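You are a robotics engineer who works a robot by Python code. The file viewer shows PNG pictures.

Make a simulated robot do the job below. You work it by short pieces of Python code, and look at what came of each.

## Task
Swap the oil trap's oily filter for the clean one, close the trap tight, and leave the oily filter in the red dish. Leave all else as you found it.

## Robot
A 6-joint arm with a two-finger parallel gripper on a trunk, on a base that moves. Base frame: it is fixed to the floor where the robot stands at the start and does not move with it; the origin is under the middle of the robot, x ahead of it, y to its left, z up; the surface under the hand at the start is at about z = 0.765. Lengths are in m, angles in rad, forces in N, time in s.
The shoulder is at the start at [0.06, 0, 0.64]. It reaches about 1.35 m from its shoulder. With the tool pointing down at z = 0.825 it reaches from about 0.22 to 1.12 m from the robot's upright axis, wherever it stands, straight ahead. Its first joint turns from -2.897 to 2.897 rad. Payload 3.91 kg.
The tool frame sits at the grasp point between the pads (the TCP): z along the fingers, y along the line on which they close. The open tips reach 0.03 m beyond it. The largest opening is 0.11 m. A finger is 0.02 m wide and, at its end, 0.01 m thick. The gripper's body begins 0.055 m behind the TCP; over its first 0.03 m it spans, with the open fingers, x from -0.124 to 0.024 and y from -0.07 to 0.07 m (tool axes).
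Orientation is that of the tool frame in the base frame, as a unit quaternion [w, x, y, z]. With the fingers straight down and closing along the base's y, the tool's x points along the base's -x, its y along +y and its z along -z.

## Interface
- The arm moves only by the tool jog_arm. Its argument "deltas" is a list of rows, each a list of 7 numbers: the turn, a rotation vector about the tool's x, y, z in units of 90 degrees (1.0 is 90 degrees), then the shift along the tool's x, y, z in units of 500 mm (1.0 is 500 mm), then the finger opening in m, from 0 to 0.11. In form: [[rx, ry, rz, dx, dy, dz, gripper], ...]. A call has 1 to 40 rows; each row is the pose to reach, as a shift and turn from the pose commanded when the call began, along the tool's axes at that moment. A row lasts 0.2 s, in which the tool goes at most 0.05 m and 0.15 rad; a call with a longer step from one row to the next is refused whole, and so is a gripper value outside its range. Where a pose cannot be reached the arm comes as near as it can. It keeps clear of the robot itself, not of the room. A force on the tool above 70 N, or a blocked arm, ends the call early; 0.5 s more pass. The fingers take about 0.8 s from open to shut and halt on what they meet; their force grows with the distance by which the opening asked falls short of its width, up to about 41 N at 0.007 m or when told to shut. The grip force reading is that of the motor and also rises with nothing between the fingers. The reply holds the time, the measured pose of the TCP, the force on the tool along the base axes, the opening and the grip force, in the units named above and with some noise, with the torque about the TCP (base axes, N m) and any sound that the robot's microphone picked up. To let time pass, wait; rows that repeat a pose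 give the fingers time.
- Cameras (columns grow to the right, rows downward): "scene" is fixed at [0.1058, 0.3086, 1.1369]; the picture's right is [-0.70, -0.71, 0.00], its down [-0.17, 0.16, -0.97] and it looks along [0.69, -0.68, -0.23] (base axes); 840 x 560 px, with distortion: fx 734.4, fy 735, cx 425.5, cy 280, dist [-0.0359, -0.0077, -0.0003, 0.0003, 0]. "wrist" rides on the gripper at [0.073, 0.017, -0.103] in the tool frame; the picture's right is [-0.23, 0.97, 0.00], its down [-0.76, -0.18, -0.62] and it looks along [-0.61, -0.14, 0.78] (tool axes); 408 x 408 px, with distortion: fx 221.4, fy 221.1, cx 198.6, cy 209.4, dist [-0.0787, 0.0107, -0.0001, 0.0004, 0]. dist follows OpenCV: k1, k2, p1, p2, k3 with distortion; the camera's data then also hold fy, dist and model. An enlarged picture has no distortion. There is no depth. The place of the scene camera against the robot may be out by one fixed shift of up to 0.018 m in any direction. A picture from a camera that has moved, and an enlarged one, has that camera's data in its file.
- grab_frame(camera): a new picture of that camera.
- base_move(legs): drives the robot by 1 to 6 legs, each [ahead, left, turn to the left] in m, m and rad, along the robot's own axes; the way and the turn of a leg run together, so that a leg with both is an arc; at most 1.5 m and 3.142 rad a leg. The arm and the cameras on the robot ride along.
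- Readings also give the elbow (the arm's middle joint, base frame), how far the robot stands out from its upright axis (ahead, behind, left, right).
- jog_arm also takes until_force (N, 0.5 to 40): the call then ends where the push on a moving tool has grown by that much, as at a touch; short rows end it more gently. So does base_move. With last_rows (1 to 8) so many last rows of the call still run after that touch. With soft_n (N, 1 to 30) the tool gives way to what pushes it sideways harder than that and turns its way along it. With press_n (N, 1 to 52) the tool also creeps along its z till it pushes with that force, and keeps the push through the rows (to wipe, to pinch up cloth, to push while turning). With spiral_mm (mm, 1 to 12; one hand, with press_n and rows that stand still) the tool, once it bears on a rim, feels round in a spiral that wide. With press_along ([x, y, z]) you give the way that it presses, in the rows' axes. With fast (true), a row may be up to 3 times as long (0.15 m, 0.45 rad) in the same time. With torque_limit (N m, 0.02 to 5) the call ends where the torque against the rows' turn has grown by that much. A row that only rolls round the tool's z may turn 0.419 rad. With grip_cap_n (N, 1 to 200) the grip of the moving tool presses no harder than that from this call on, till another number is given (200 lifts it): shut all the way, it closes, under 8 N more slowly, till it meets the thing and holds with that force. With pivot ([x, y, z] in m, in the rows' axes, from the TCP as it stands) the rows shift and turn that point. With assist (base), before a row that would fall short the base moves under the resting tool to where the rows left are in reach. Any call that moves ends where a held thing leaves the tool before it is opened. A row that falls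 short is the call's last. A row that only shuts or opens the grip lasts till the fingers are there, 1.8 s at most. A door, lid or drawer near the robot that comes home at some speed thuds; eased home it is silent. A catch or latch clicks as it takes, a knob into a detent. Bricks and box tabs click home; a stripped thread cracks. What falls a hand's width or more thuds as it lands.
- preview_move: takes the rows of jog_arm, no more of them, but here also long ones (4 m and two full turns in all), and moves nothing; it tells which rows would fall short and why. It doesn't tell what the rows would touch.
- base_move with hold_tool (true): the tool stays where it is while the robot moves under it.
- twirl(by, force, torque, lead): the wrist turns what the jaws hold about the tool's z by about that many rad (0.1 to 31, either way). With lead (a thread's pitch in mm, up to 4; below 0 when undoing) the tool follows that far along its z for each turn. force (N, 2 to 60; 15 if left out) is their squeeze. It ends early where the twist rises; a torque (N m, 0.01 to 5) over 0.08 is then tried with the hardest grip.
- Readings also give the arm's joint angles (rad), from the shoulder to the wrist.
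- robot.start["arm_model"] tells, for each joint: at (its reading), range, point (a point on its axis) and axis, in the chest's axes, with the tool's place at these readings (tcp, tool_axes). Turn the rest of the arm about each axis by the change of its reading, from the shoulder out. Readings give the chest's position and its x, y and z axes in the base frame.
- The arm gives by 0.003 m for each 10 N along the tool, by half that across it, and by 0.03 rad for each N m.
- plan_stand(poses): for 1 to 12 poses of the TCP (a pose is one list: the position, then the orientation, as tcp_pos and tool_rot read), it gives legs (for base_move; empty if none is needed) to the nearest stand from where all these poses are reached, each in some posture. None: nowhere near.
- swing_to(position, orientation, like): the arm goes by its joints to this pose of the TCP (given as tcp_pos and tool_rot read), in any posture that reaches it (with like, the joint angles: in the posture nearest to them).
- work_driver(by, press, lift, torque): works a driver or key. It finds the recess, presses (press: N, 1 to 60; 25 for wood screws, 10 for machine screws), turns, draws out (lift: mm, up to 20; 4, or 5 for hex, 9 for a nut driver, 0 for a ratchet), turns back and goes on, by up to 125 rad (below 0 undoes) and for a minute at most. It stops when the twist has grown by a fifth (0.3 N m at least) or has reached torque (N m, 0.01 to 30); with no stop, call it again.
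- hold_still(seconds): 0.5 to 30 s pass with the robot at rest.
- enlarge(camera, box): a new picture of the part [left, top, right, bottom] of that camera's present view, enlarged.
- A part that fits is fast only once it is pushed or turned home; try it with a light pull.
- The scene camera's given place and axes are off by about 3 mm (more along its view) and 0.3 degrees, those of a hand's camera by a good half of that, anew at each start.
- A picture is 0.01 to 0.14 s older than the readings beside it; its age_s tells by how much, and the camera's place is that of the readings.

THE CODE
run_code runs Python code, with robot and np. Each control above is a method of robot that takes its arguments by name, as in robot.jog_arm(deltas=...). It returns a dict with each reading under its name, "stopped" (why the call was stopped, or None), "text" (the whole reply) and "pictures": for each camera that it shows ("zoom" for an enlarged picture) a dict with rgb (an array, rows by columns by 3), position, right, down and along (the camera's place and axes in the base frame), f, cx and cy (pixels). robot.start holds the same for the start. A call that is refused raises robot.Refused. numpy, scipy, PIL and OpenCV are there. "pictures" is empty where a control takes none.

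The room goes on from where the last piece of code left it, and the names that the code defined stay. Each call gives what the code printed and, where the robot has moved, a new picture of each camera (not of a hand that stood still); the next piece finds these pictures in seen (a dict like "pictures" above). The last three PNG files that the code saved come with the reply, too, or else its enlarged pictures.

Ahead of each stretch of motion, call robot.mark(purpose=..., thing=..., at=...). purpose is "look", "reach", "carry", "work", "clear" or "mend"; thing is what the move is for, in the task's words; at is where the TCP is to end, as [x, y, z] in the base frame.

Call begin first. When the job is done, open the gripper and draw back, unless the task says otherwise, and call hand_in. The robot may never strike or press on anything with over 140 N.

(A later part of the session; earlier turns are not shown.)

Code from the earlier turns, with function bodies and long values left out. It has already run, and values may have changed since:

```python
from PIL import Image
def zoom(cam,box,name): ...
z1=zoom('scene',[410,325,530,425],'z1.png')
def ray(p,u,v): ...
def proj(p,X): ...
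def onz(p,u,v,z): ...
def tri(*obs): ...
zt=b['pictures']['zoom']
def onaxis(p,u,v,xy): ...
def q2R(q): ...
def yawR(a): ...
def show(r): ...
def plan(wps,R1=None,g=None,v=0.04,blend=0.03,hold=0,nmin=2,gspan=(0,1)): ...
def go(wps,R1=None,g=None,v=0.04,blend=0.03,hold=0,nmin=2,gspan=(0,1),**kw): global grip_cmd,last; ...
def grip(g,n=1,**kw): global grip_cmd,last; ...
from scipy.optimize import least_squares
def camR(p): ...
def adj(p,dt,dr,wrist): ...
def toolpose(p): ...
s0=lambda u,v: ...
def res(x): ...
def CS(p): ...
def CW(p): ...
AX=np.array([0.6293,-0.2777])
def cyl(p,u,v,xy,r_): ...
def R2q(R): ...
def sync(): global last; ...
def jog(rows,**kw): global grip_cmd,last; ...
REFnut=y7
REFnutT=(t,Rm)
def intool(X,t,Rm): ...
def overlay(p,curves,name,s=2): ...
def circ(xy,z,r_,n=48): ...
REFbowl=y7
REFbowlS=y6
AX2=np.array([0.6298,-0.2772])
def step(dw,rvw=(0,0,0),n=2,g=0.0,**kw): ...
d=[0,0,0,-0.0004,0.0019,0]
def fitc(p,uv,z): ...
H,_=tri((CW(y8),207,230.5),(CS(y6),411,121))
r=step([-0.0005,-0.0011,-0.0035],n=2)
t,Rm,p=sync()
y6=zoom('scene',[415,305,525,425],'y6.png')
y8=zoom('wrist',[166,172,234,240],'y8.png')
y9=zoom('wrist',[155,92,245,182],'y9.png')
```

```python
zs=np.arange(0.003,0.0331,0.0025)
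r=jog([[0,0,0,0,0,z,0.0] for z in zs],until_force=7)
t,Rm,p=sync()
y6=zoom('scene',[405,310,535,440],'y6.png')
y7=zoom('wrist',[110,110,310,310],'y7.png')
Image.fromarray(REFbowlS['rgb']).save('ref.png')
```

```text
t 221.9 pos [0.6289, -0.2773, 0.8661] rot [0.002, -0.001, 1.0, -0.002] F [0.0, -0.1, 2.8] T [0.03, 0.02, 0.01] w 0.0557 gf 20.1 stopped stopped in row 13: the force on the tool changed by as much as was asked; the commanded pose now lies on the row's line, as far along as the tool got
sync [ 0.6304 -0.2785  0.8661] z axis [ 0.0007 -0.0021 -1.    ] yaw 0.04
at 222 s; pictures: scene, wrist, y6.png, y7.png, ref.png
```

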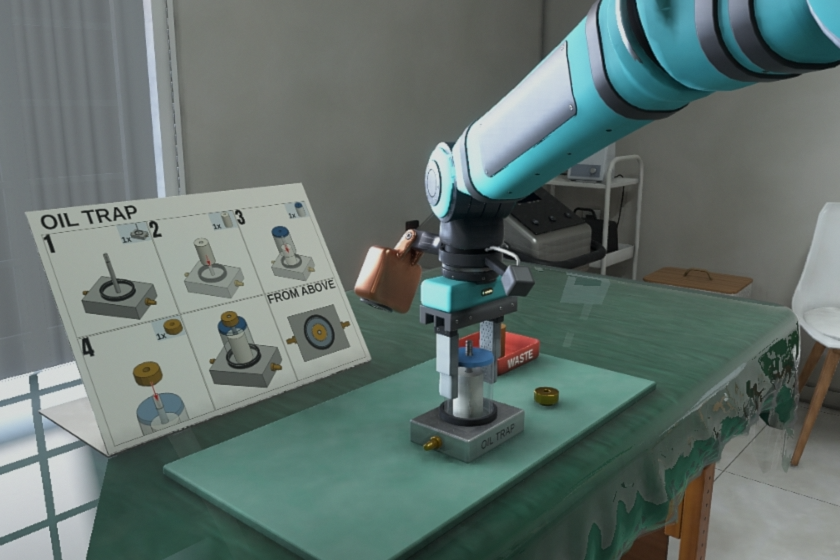

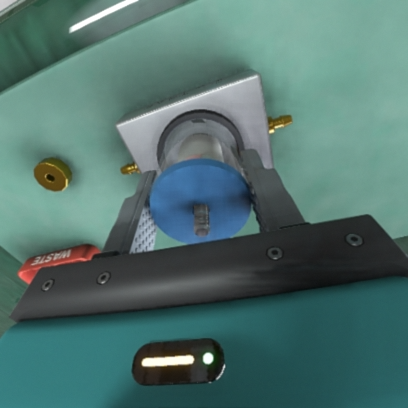

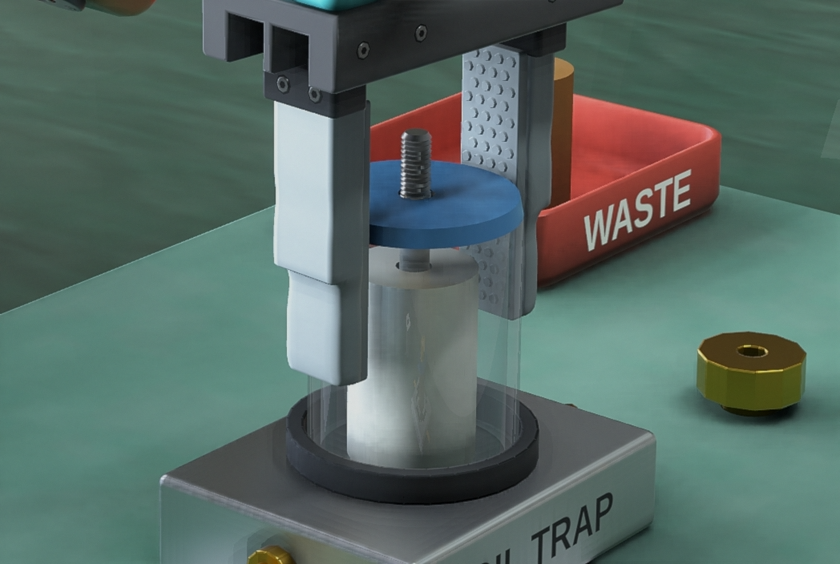

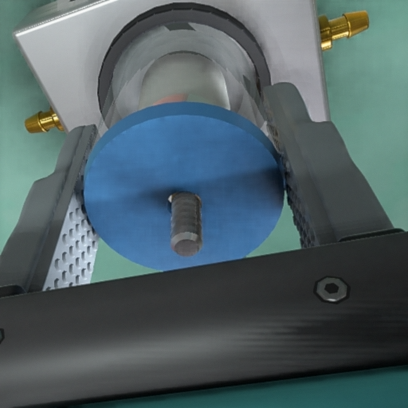

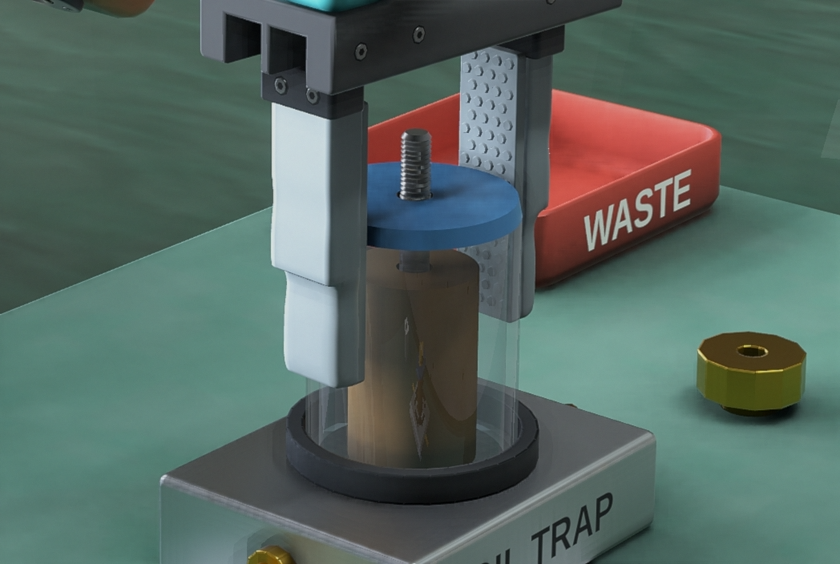

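```python
robot.mark(purpose='clear',thing="oil trap's bowl",at=[t[0],t[1],0.94])
r=grip(0.074)
t,Rm,p=sync()
NX=np.array([0.6252,-0.4208])
robot.mark(purpose='reach',thing="oil trap's nut",at=[*NX,0.811])
r=go([[t[0],t[1],0.96],[*NX,0.955],[*NX,0.8113]],g=0.048,blend=0.03,v=0.033,gspan=(0.35,0.7))
t,Rm,p=sync()
y7=zoom('wrist',[140,130,270,260],'y7.png')
y6=zoom('scene',[490,330,610,440],'y6.png')
```

```text
t 222.5 pos [0.6281, -0.2781, 0.8658] rot [0.001, -0.001, 1.0, -0.001] F [0.3, 0.0, 0.1] T [-0.01, 0.01, 0.0] w 0.0745 gf 0.0 stopped None
sync [ 0.6306 -0.2785  0.8655] z axis [-0.0005 -0.001  -1.    ] yaw 0.04
t 226.4 pos [0.6238, -0.4216, 0.8128] rot [0.001, 0.0, 1.0, -0.002] F [0.1, -1.0, -0.1] T [-0.05, 0.0, -0.03] w 0.0486 gf 0.2 stopped None
sync [ 0.6243 -0.4205  0.8124] z axis [ 0.0035 -0.002  -1.    ] yaw -0.05
at 226 s; pictures: scene, wrist, y7.png, y6.png
```

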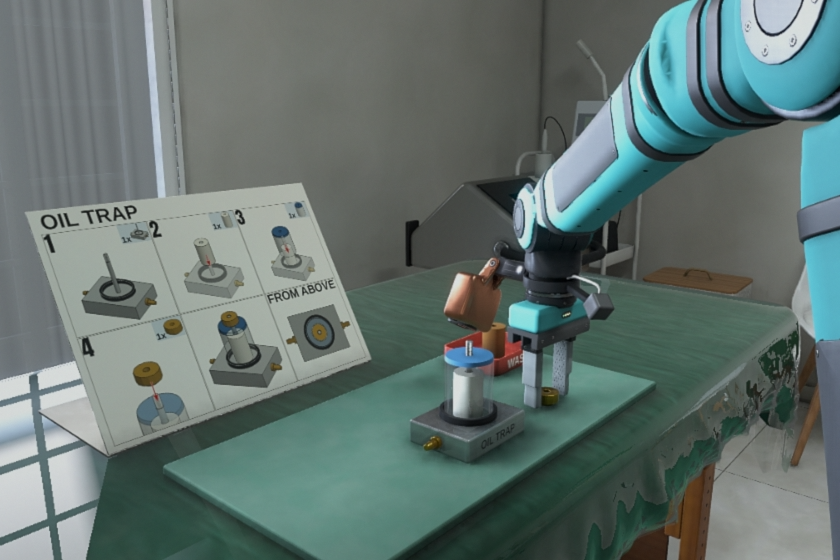

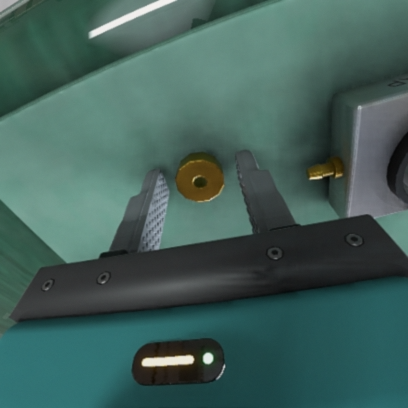

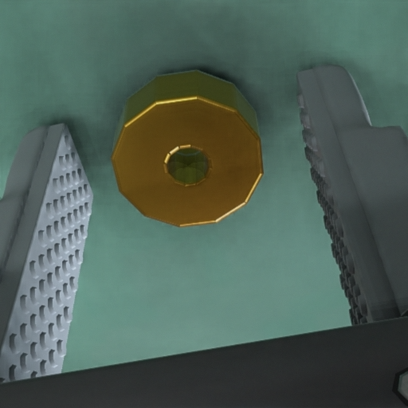

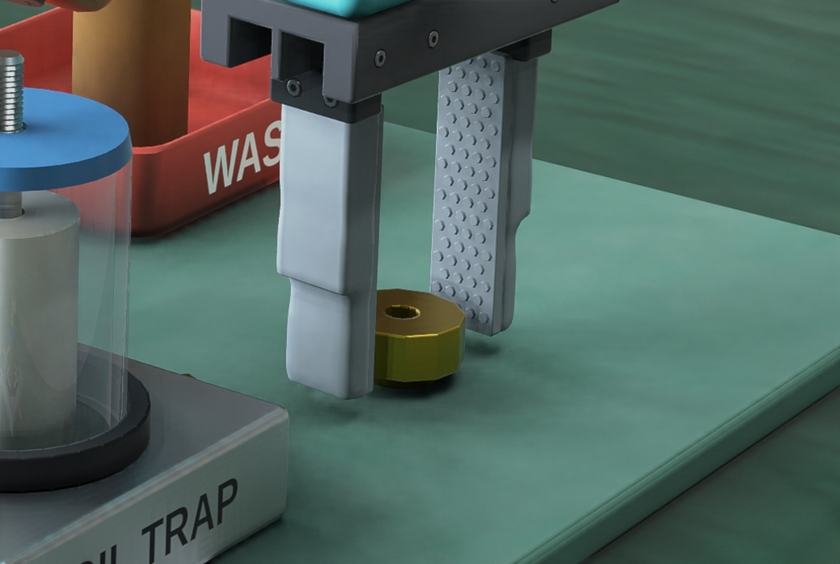

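```python
def nut_in_tool(pic,Vs,T):
    q=CW(pic);t_,R_=T
    def f(x):
        out=[]
        for k,(u,v) in enumerate(Vs):
            a=x[3]+k*np.pi/6
            out+=list(proj(q,t_+R_@[x[0]+0.016*np.cos(a),x[1]+0.016*np.sin(a),x[2]])-[u,v])
        return out
    s=least_squares(f,[0,0,0.017,0.2],x_scale=[1e-3,1e-3,1e-3,0.05]);return s.x,np.sqrt(np.mean(s.fun**2))
print(nut_in_tool(y7,[(198,97),(236,110),(260,140),(262,175),(247,204),(217,222),(180,226),(144,215),(120,191),(112,158),(125,124),(157,102)],(t,Rm)))
print(nut_in_tool(REFnut,[(192,102),(232,113),(260,141),(266,178),(255,208),(224,230),(187,236),(149,227),(121,204),(111,172),(120,136),(150,111)],REFnutT))
```

```text
(array([-0.0013, -0.0004,  0.0208,  0.3527]), np.float64(0.5911116521260362))
(array([-0.0001,  0.    ,  0.0157,  0.2643]), np.float64(0.8322414406832871))
at 226 s; pictures: none, as the robot has not moved
```

```python
d=[0,0,0,0,-0.0003,0.0012]
r=jog([d+[0.040],d+[0.034],d+[0.0],d+[0.0],d+[0.0]],grip_cap_n=20)
t,Rm,p=sync()
assert 0.028<r['gripper_width']<0.034
robot.mark(purpose='carry',thing="oil trap's nut",at=[*AX2,0.921])
r=go([[t[0],t[1],0.955],[*AX2,0.96],[AX2[0]-0.0003,AX2[1]-0.0005,0.9335]],g=0.0,blend=0.035,v=0.033)
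t,Rm,p=sync()
y6=zoom('scene',[415,290,525,380],'y6.png')
y7=zoom('wrist',[140,100,270,230],'y7.png')
```

```text
t 228.1 pos [0.6238, -0.4211, 0.8115] rot [0.0, 0.0, 1.0, 0.0] F [-0.6, 0.2, 0.6] T [-0.03, -0.01, -0.04] w 0.0309 gf 19.5 stopped None
sync [ 0.6245 -0.4217  0.8115] z axis [-0.0013  0.0011 -1.    ] yaw 0.01
t 231.3 pos [0.6277, -0.2767, 0.9334] rot [0.0, 0.0, 1.0, 0.0] F [-0.8, -0.1, -0.1] T [0.03, -0.03, -0.03] w 0.0309 gf 18.9 stopped None
sync [ 0.6289 -0.2759  0.9326] z axis [-0.0019  0.0031 -1.    ] yaw -0.01
at 231 s; pictures: scene, wrist, y6.png, y7.png
```

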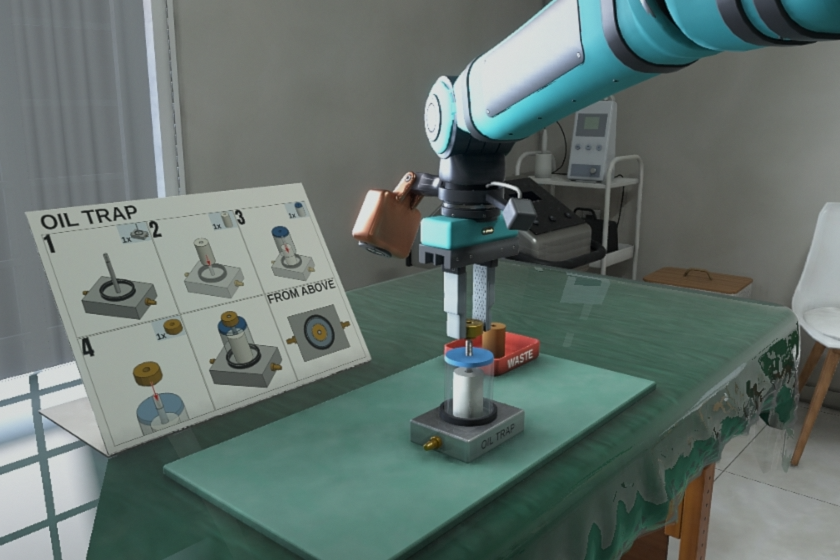

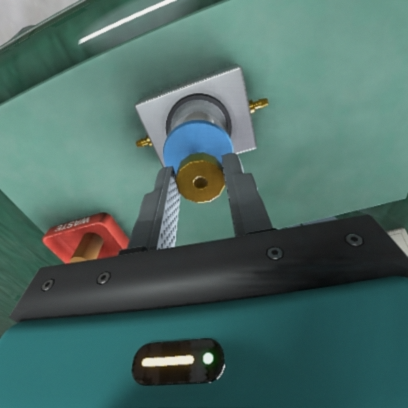

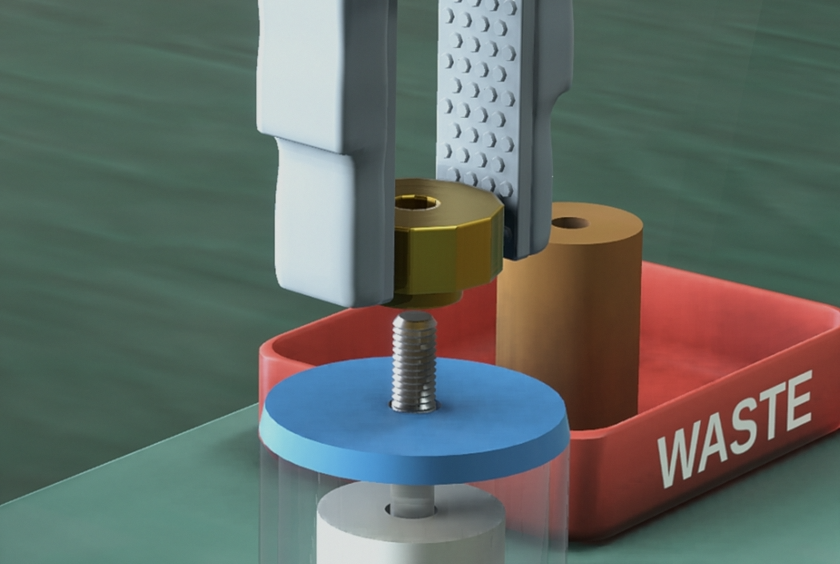

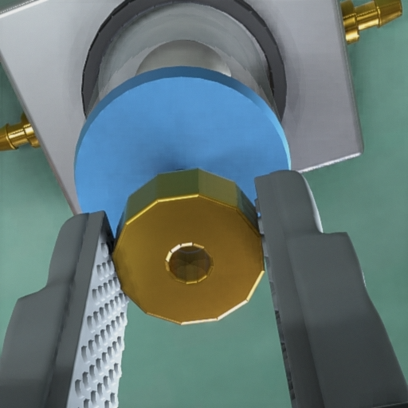

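```python
def ringfit(p,z,r_,cen,a0,a1,dark_inside=True):
    # edge fit along radial lines
    im=p['rgb'].astype(float).mean(2);from scipy.ndimage import map_coordinates,gaussian_filter
    im=gaussian_filter(im,0.8);P=[]
    for a in np.radians(np.arange(a0,a1,4)):
        rs=np.linspace(r_-0.003,r_+0.003,61)
        X=[[cen[0]+q*np.cos(a),cen[1]+q*np.sin(a),z] for q in rs]
        uv=np.array([proj(p,x_) for x_ in X])
        if uv.min()<1 or uv.max()>406: continue
        g=np.gradient(map_coordinates(im,[uv[:,1],uv[:,0]],order=1))
        k=np.argmax(g if dark_inside else -g);P.append(X[k][:2])
    P=np.array(P);A=np.c_[2*P,np.ones(len(P))];s=np.linalg.lstsq(A,(P**2).sum(1),rcond=None)[0]
    rr=np.sqrt(s[2]+s[:2]@s[:2]);return s[:2],rr,np.std(np.linalg.norm(P-s[:2],axis=1))
y9=zoom('wrist',[150,80,250,180],'y9.png')
print('ring foot',ringfit(CW(y9),0.8035,0.0335,AX2,110,230))
zn=onaxis(CS(y6),416,202,AX2)[0][2];print(zn,'nut',onz(CW(y7),189,263,zn))
print('ref ring',ringfit(CW(REFbowl),0.8035,0.0335,AX2,110,230),'ref rod',onz(CW(REFbowl),182,245,0.8925))
overlay(CW(y7),[circ(AX2,0.8114,0.0335),circ(AX2,0.871,0.028),circ(AX2,zn,0.0046,16)],'o.png')
```

```text
ring foot (array([ 0.6297, -0.2771]), np.float64(0.0335640786426801), np.float64(6.646087776429629e-05))
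0.9141900977368678 nut [ 0.6292 -0.2758  0.9142]
ref ring (array([ 0.6291, -0.2766]), np.float64(0.03354555140712759), np.float64(5.883912858545732e-05)) ref rod [ 0.6275 -0.2759  0.8925]
at 231 s; pictures: y9.png, o.png
```

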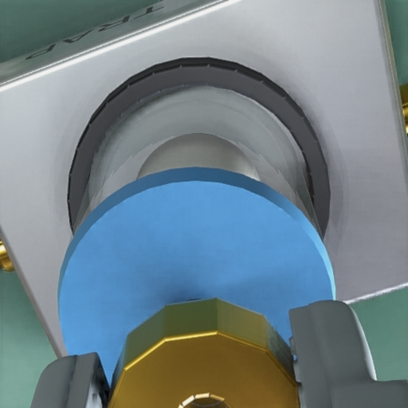

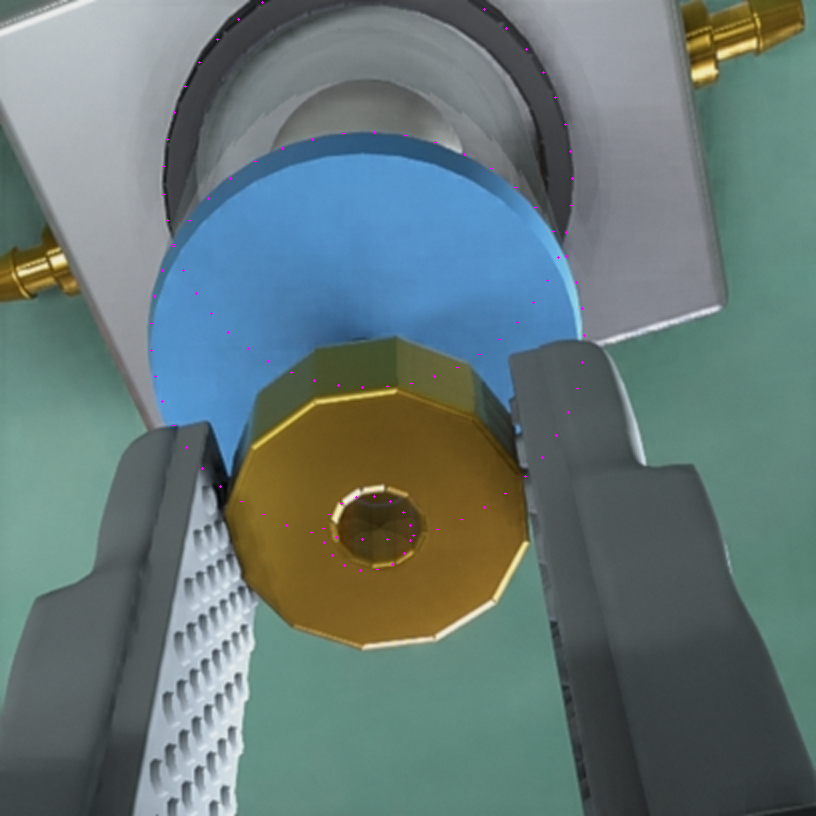

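```python
r=step([0.0006,-0.0011,-0.0028],n=2)
t,Rm,p=sync()
y6=zoom('scene',[415,290,525,380],'y6.png')
y9=zoom('wrist',[150,80,250,180],'y9.png')
y7=zoom('wrist',[140,100,270,230],'y7.png')
print('ring foot',ringfit(CW(y9),0.8035,0.0335,AX2,110,230))
```

```text
t 232.1 pos [0.628, -0.2765, 0.9288] rot [0.0, 0.0, 1.0, 0.0] F [-0.4, -0.4, -2.2] T [-0.02, 0.02, 0.0] w 0.0309 gf 19.1 stopped None
sync [ 0.6296 -0.2776  0.929 ] z axis [-0.0015  0.0004 -1.    ] yaw 0.1
ring foot (array([ 0.6299, -0.2777]), np.float64(0.03349354990440771), np.float64(5.78354191078151e-05))
at 232 s; pictures: scene, wrist, y6.png, y9.png, y7.png
```

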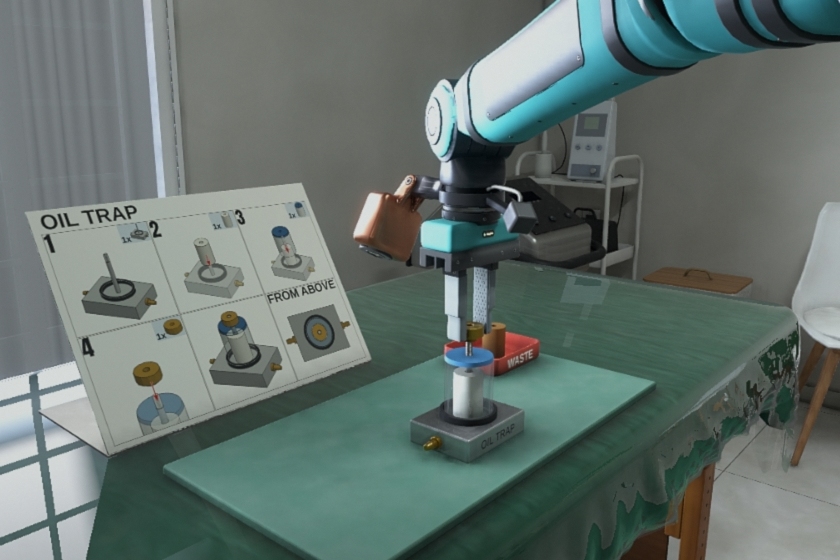

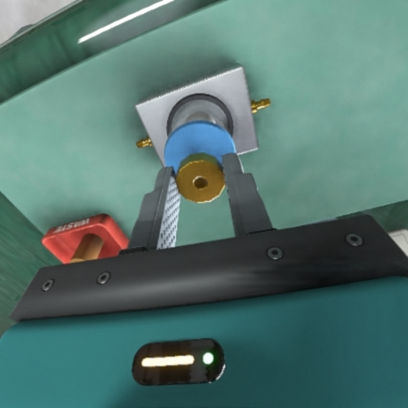

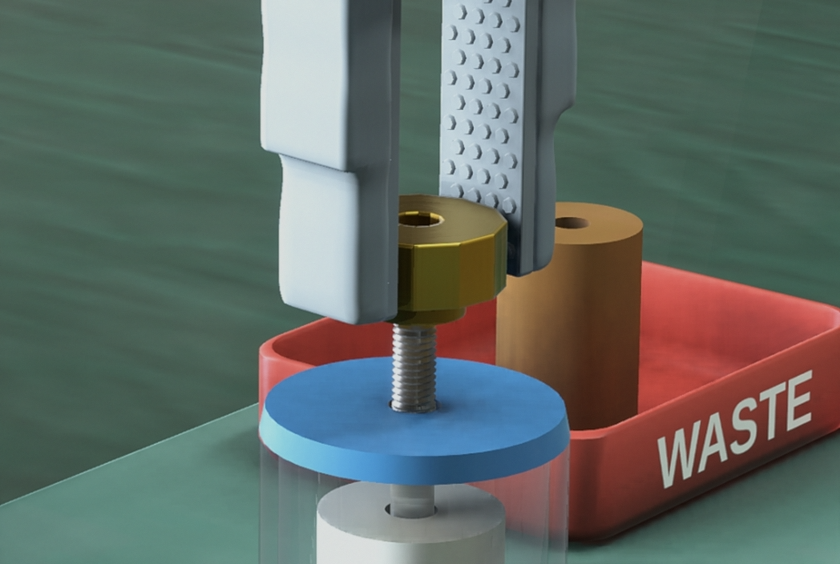

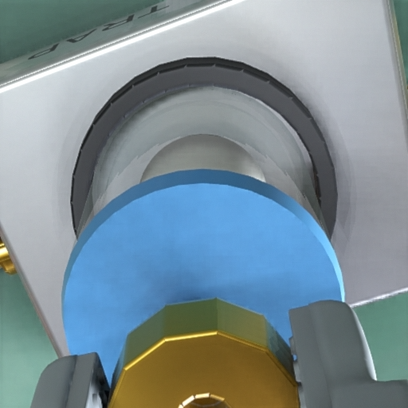

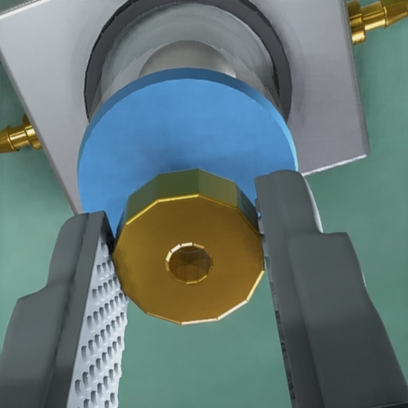

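```python
print(onz(CW(y7),189,263,0.9112))
zs=np.r_[0.0005,np.arange(0.002,0.0171,0.0015)]
r=jog([[0,0,0,-0.0006,0,z,0.0] for z in zs],until_force=4)
t,Rm,p=sync()
y6=zoom('scene',[415,290,525,380],'y6.png')
y7=zoom('wrist',[140,130,270,260],'y7.png')
```

```text
[ 0.6295 -0.2775  0.9112]
t 234.9 pos [0.6295, -0.2778, 0.9168] rot [-0.001, 0.0, 1.0, 0.0] F [-1.0, 0.9, -1.0] T [0.02, 0.06, -0.02] w 0.0309 gf 19.5 stopped stopped in row 12: the force on the tool changed by as much as was asked; the commanded pose now lies on the row's line, as far along as the tool got
sync [ 0.6304 -0.2759  0.9176] z axis [-0.0044  0.0006 -1.    ] yaw 0.01
at 235 s; pictures: scene, wrist, y6.png, y7.png
```

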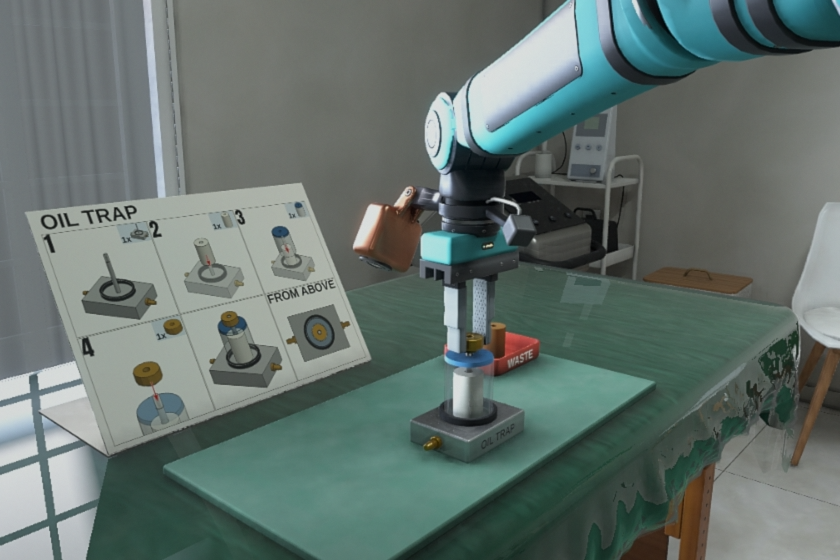

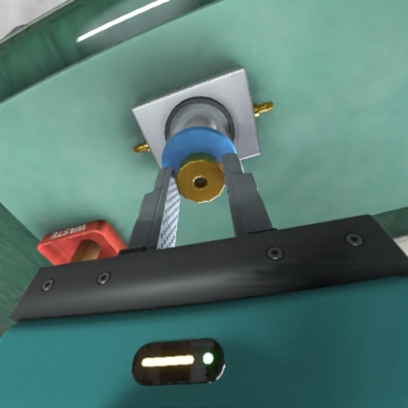

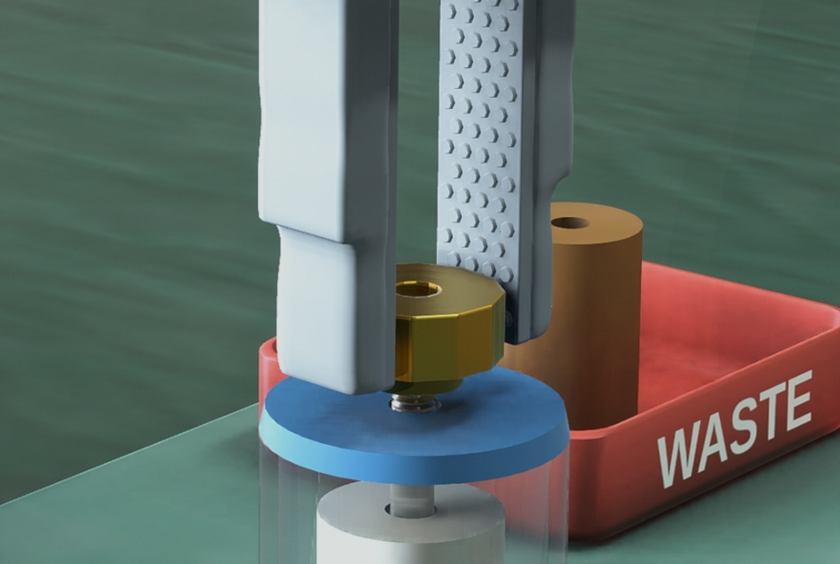

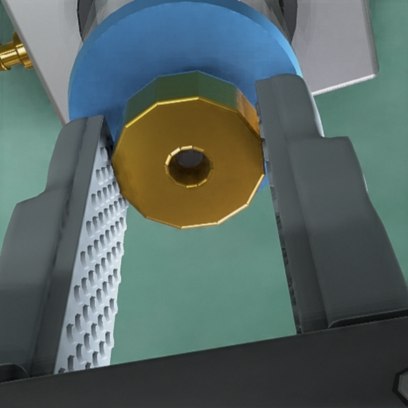

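```python
robot.mark(purpose='work',thing="oil trap's nut",at=[*AX2,0.912])
angs=np.linspace(0,2.9,12)[1:]
r=jog([[0,0,a,0,0,0,0.0] for a in angs],press_n=4,torque_limit=0.2)
print(r['text'])
t,Rm,p=sync()
y6=zoom('scene',[415,290,525,380],'y6.png')
y7=zoom('wrist',[140,130,270,260],'y7.png')
```

```text
t 237.8 pos [0.63, -0.276, 0.915] rot [0.002, 0.993, 0.12, 0.0] F [-1.6, 1.2, 3.0] T [-0.01, 0.04, 0.02] w 0.0309 gf 19.2 stopped None
time: 237.8
tcp_pos: [0.63, -0.276, 0.915]
tool_rot: [0.002, 0.993, 0.12, 0.0]
force: [-1.6, 1.2, 3.0]
wrist_torque: [-0.01, 0.04, 0.02]
gripper_width: 0.0309
gripper_force: 19.2
joint angles: [0.454, 0.075, 0.0, 1.772, 0.0, 1.29, 2.449]
elbow: [0.1429, -0.0395, 1.2302]
joints allow a turn about the tool's z of: [0.524, -5.411]
robot x, y, heading: [-0.0014, -0.0011, 0.002]
stands out: [0.73, 0.305, 0.305, 0.376]
chest position: [0.0619, 0.0001, 0.6397]
chest axes: [[1.0, 0.0, -0.0028], [0.0, 1.0, 0.0009], [0.0028, -0.0009, 1.0]]
sync [ 0.6298 -0.2779  0.9163] z axis [ 0.0031 -0.0036 -1.    ] yaw -166.24
at 238 s; pictures: scene, wrist, y6.png, y7.png
```

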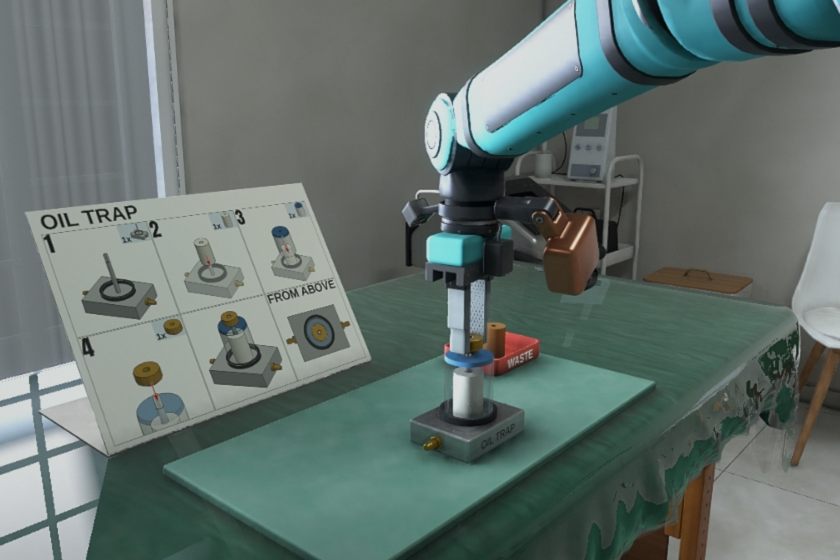

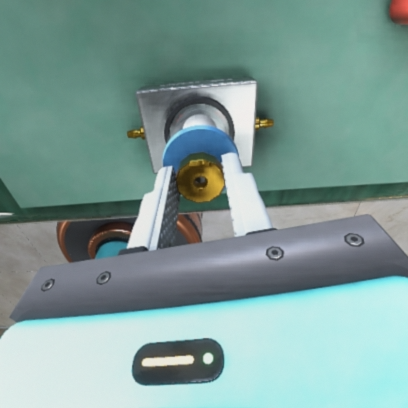

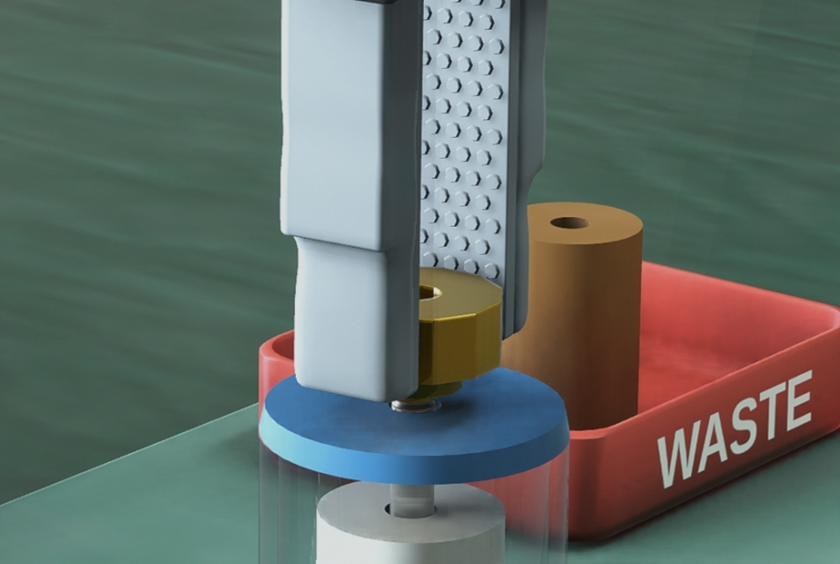

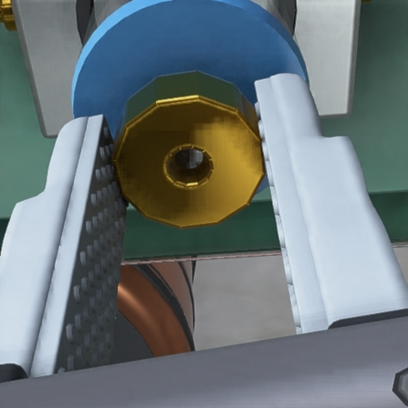

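```python
r=robot.twirl(by=31,force=15,torque=0.5,lead=1.25);last=r
print(r['text'])
t,Rm,p=sync()
y6=zoom('scene',[415,290,525,380],'y6.png')
y7=zoom('wrist',[140,130,270,260],'y7.png')
```

```text
time: 297.8
tcp_pos: [0.6293, -0.277, 0.9124]
tool_rot: [0.007, 1.0, 0.03, -0.005]
force: [0.1, 0.3, 0.3]
mean force: [-0.14, 0.31, -0.42]
wrist_torque: [-0.01, -0.02, 0.01]
gripper_width: 0.0483
gripper_force: 0.1
joint angles: [0.449, 0.077, 0.0, 1.775, -0.016, 1.288, 2.639]
elbow: [0.1413, -0.0404, 1.2276]
robot x, y, heading: [-0.0014, -0.0011, 0.002]
stands out: [0.732, 0.305, 0.305, 0.354]
chest position: [0.0621, -0.0, 0.6397]
chest axes: [[1.0, 0.0, -0.0031], [0.0, 1.0, 0.0011], [0.0031, -0.0011, 1.0]]
fingers rolled: 15.882
strokes: 6
sync [ 0.6299 -0.2762  0.9125] z axis [-0.0051 -0.016  -0.9999] yaw -176.62
at 298 s; pictures: scene, wrist, y6.png, y7.png
```

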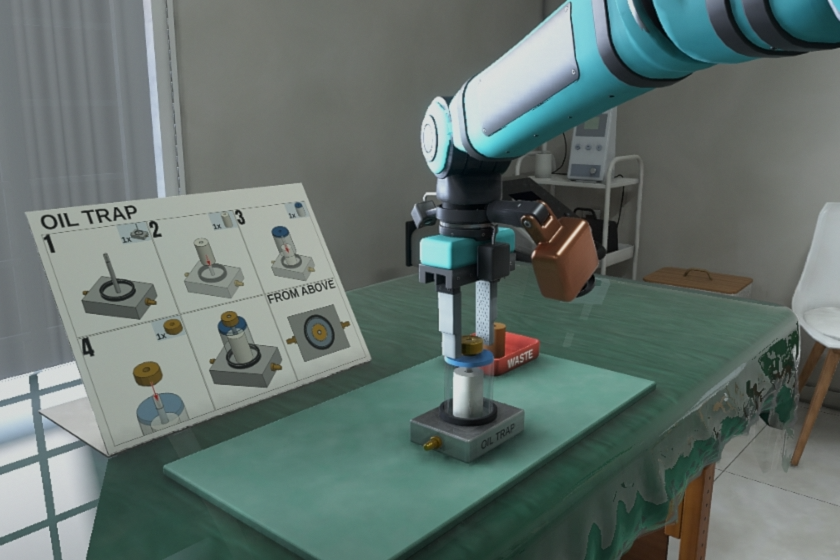

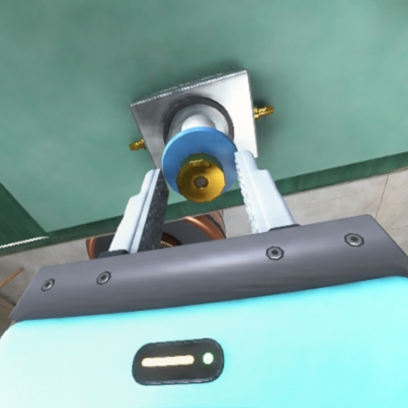

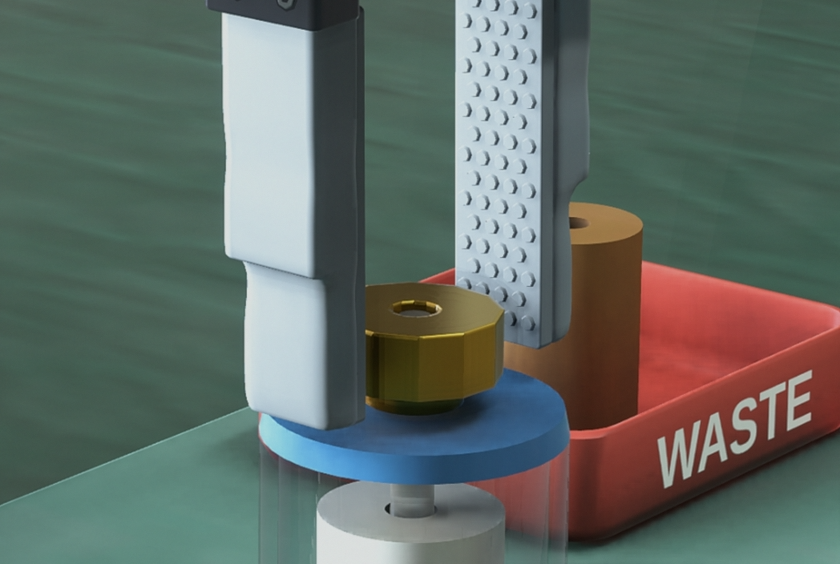

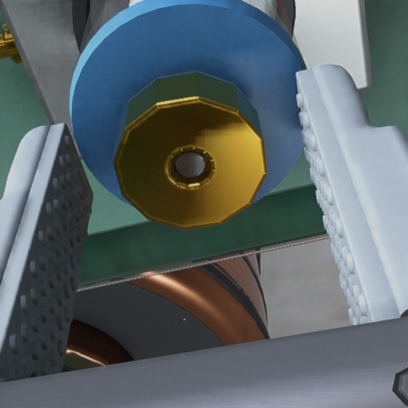

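```python
r=step([0,-0.0005,-0.0005],[0.013,-0.004,0],n=2,g=0.041)
r=robot.twirl(by=14,force=15,torque=0.5,lead=1.25);last=r
print(r['text'])
t,Rm,p=sync()
y6=zoom('scene',[415,290,525,380],'y6.png')
y7=zoom('wrist',[140,130,270,260],'y7.png')
```

```text
t 299.1 pos [0.6286, -0.2776, 0.9114] rot [0.0, 1.0, 0.03, 0.0] F [-0.9, -0.2, 0.1] T [-0.04, -0.01, -0.01] w 0.041 gf 0.1 stopped None
time: 369.8
tcp_pos: [0.6296, -0.2769, 0.9114]
tool_rot: [-0.006, 0.943, 0.332, 0.004]
force: [-0.2, 0.6, 0.0]
mean force: [0.0, 0.18, 0.3]
wrist_torque: [-0.02, 0.03, 0.0]
gripper_width: 0.0477
gripper_force: 0.0
joint angles: [0.456, 0.079, 0.0, 1.775, 0.012, 1.286, 2.005]
elbow: [0.1395, -0.0445, 1.2282]
robot x, y, heading: [-0.0014, -0.0011, 0.002]
stands out: [0.724, 0.305, 0.305, 0.411]
chest position: [0.0621, -0.0, 0.6397]
chest axes: [[1.0, 0.0, -0.0031], [0.0, 1.0, 0.0011], [0.0031, -0.0011, 1.0]]
fingers rolled: 11.886
strokes: 8
sync [ 0.6308 -0.2763  0.9126] z axis [ 0.0048  0.0095 -0.9999] yaw -141.2
at 370 s; pictures: scene, wrist, y6.png, y7.png
```

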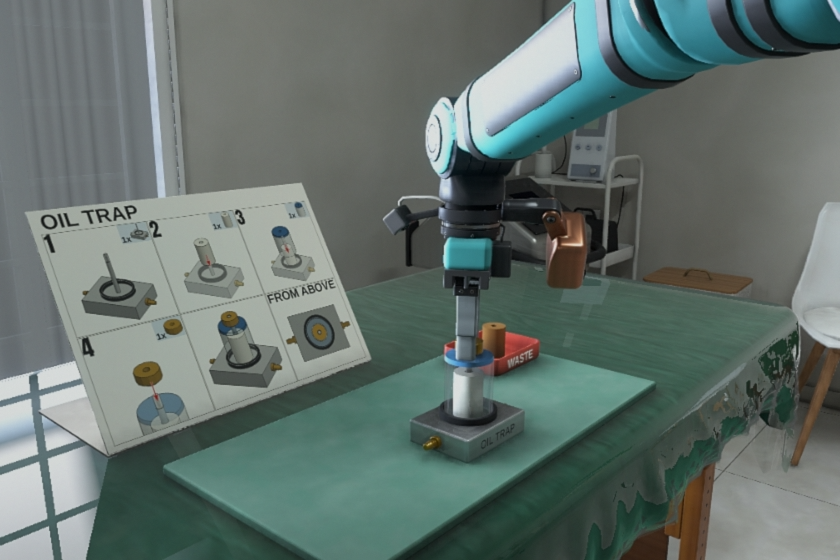

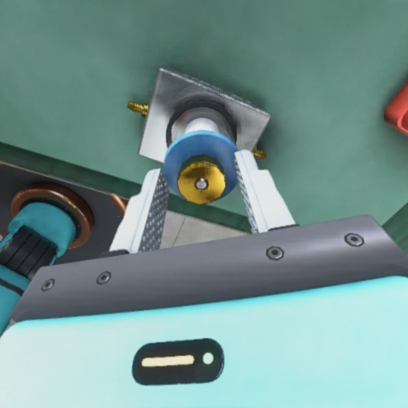

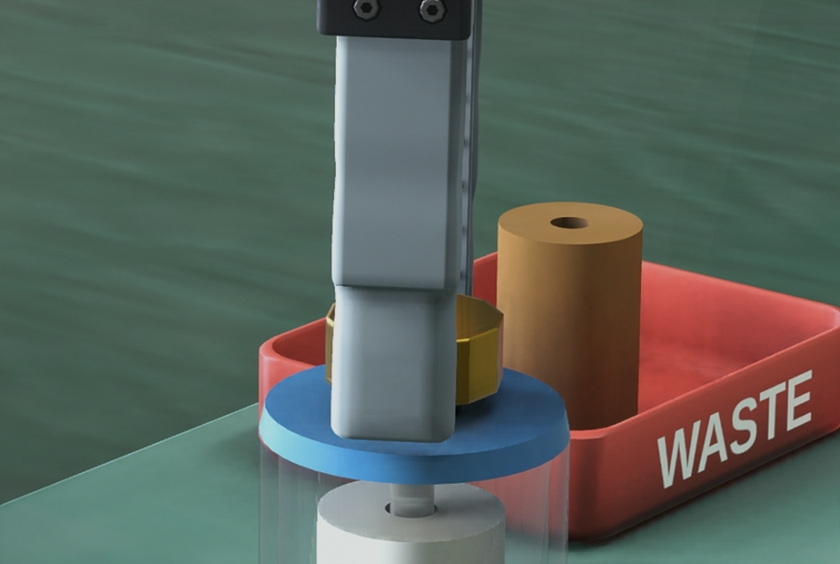

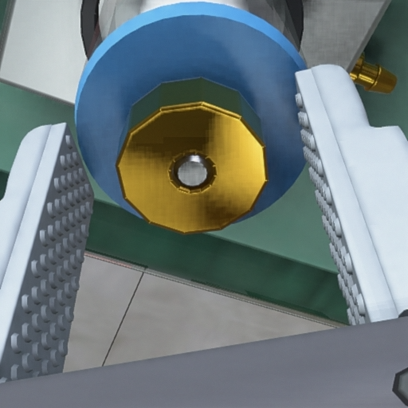

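```python
print(r['stopped'], [k for k in r])
y10=zoom('wrist',[168,150,236,218],'y10.png')
y11=zoom('scene',[425,315,515,385],'y11.png')
Vn=[(202,102),(238,117),(264,146),(267,180),(253,210),(222,230),(186,234),(150,223),(125,198),(117,165),(131,130),(163,106)]
P=np.array([onz(CW(y7),u,v,0.8926) for u,v in Vn]);cc=P.mean(0);print(cc,np.linalg.norm(P-cc,axis=1),np.degrees(np.arctan2(*(P-cc)[:,1::-1].T))%30)
print(intool(cc,t,Rm))
```

```text
None ['stopped', 'text', 'time', 'tcp_pos', 'tool_rot', 'force', 'mean force', 'wrist_torque', 'gripper_width', 'gripper_force', 'joint angles', 'elbow', 'robot x, y, heading', 'stands out', 'chest position', 'chest axes', 'fingers rolled', 'strokes', 'pictures']
[ 0.6292 -0.2781  0.8926] [0.0162 0.0156 0.0158 0.0158 0.0163 0.0164 0.0163 0.0163 0.0161 0.016
 0.0161 0.0164] [19.8232 21.2282 19.4041 18.9849 19.5918 19.1411 20.29   19.7913 19.5273
 19.3099 17.2736 17.1551]
[-0.0026  0.0004  0.02  ]
at 370 s; pictures: y10.png, y11.png
```

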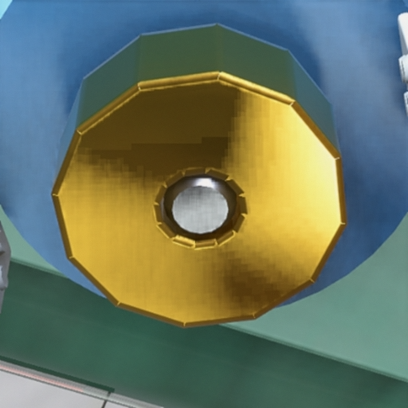

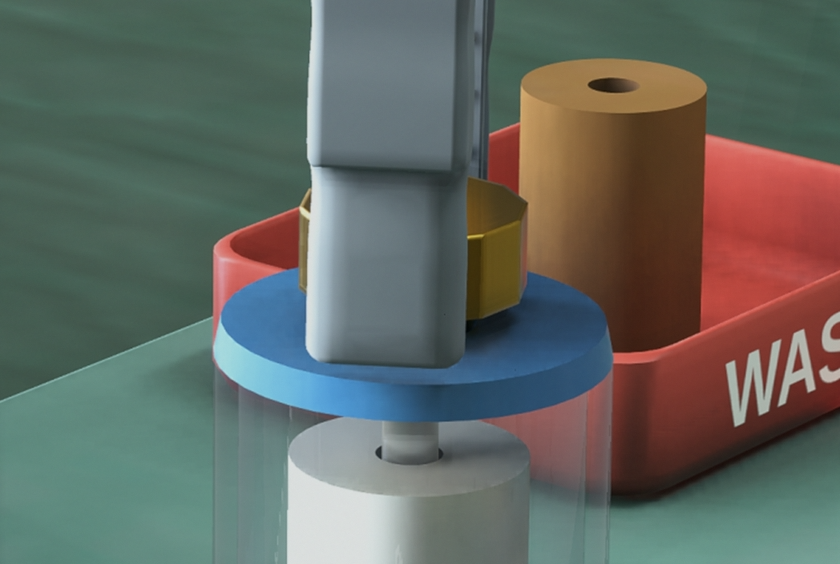

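```python
R0=q2R(last['tool_rot'])
rv=(R0.inv()*yawR(np.radians(-145.5))).as_rotvec();rv[:2]*=0.6
dd=R0.inv().apply([-0.0007,-0.0009,-0.0015])
d=[*rv,*dd]
r=jog([d+[0.040],d+[0.034],d+[0.0],d+[0.0],d+[0.0]],grip_cap_n=200)
print(r.get('mean force'))
tq0=r['wrist_torque'][2]
r=jog([[0,0,a,0,0,0,0.0] for a in np.arange(0.02,0.121,0.02)],torque_limit=0.5)
print(r['text'])
t,Rm,p=sync()
y10=zoom('wrist',[168,150,236,218],'y10.png')
```

```text
t 371.2 pos [0.6294, -0.2778, 0.9102] rot [-0.004, 0.955, 0.298, -0.001] F [-1.0, 0.1, 0.3] T [0.1, 0.05, -0.12] w 0.0309 gf 41.3 stopped None
[-0.53, 0.39, 0.2]
t 373.5 pos [0.6296, -0.2777, 0.9103] rot [-0.003, 0.969, 0.247, 0.001] F [-0.7, 1.0, 0.9] T [-0.05, -0.03, 0.46] w 0.031 gf 40.9 stopped None
time: 373.5
tcp_pos: [0.6296, -0.2777, 0.9103]
tool_rot: [-0.003, 0.969, 0.247, 0.001]
force: [-0.7, 1.0, 0.9]
wrist_torque: [-0.05, -0.03, 0.46]
gripper_width: 0.031
gripper_force: 40.9
joint angles: [0.456, 0.079, 0.0, 1.777, 0.005, 1.286, 2.187]
elbow: [0.1453, -0.0432, 1.2264]
joints allow a turn about the tool's z of: [0.698, -5.061]
robot x, y, heading: [-0.0014, -0.0011, 0.002]
stands out: [0.728, 0.305, 0.305, 0.4]
chest position: [0.0621, -0.0, 0.6397]
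chest axes: [[1.0, 0.0, -0.0031], [0.0, 1.0, 0.001], [0.0031, -0.001, 1.0]]
sync [ 0.632  -0.278   0.9111] z axis [-0.0003  0.0035 -1.    ] yaw -151.49
at 374 s; pictures: scene, wrist, y10.png
```

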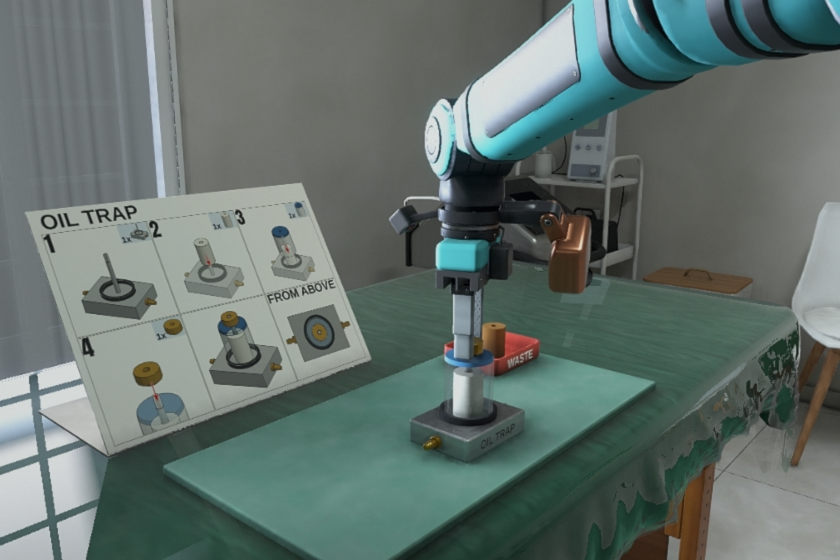

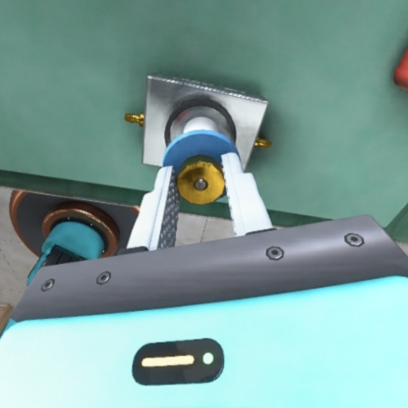

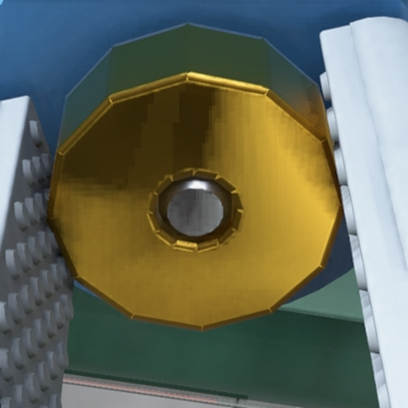

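```python
Vn2=[(188,73),(268,87),(326,139),(341,205),(324,267),(272,311),(202,329),(133,317),(76,278),(50,218),(60,152),(110,98)]
P=np.array([onz(CW(y10),u,v,0.8926) for u,v in Vn2]);cc=P.mean(0);print(cc,np.linalg.norm(P-cc,axis=1),(np.degrees(np.arctan2(*(P-cc)[:,1::-1].T))%30).mean())
y12=zoom('scene',[395,320,555,470],'y12.png')
a_=y12['rgb'].astype(float);b_=zt['rgb'].astype(float)
Image.fromarray(np.uint8((a_+b_)/2)).save('blend.png')
```

```text
[ 0.6302 -0.2788  0.8926] [0.0163 0.0164 0.0161 0.0156 0.0161 0.0161 0.0161 0.0161 0.0161 0.0158
 0.016  0.0161] 18.484399546655354
at 374 s; pictures: y12.png, blend.png
```

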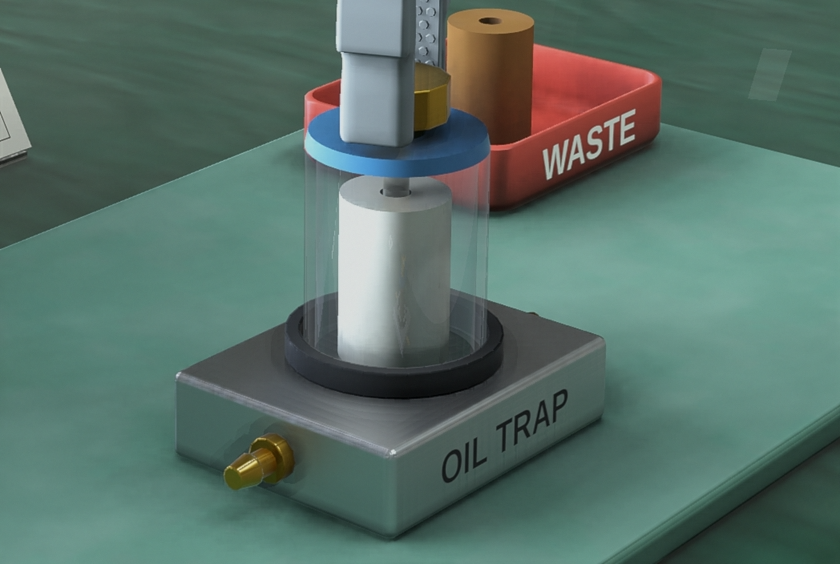

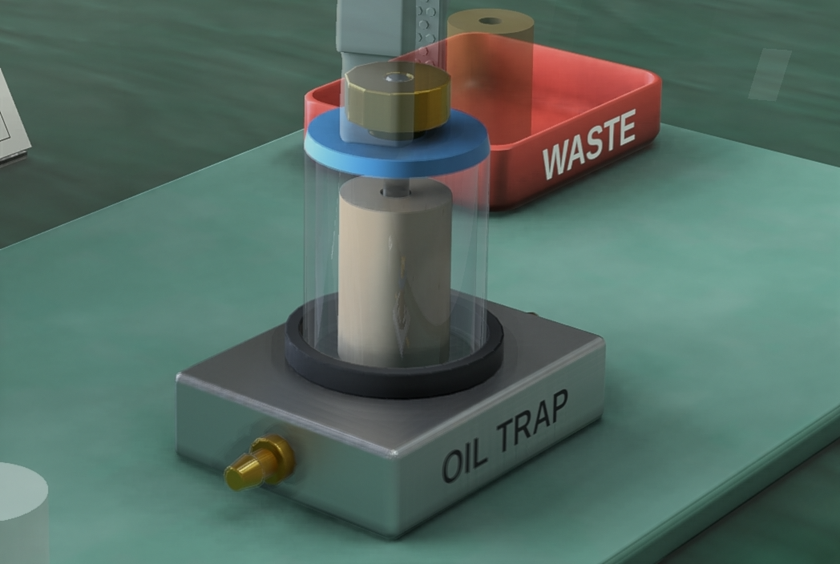

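```python
n1=zoom('scene',[410,325,530,425],'n1.png')
A_=Image.fromarray(z1['rgb']).crop((400,40,580,260)).resize((540,660),Image.BICUBIC)
B_=Image.fromarray(n1['rgb']).crop((400,40,580,260)).resize((540,660),Image.BICUBIC)
im=Image.new('RGB',(1080,660));im.paste(A_,(0,0));im.paste(B_,(540,0));im.save('cmp.png')
def edges(p,u0,u1,v0,v1,ch):
    a=p['rgb'][v0:v1,u0:u1].astype(float).mean(1)@np.array(ch);g=np.abs(np.gradient(a));k=g.argmax();w=g[max(k-2,0):k+3]
    return v0+(w*np.arange(max(k-2,0),max(k-2,0)+len(w))).sum()/w.sum()
for p_ in (z1,n1):
    print('lid front',edges(p_,400,430,230,246,[-1,0,1]),'lid far right',edges(p_,515,519,125,160,[-1,0,1]),'lid far left',edges(p_,310,314,125,160,[-1,0,1]),'nut bottom',edges(p_,474,480,150,175,[-1,0,1]),'ring',edges(p_,400,430,510,545,[1,1,1]))
```

```text
lid front 240.84482441625298 lid far right 142.73764787752262 lid far left 138.8009708737864 nut bottom 162.7541806020067 ring 525.1419427108337
lid front 238.1805439330544 lid far right 140.18118466898954 lid far left 136.9751592356688 nut bottom 160.00570125427595 ring 524.5413657255417
at 374 s; pictures: n1.png, cmp.png
```

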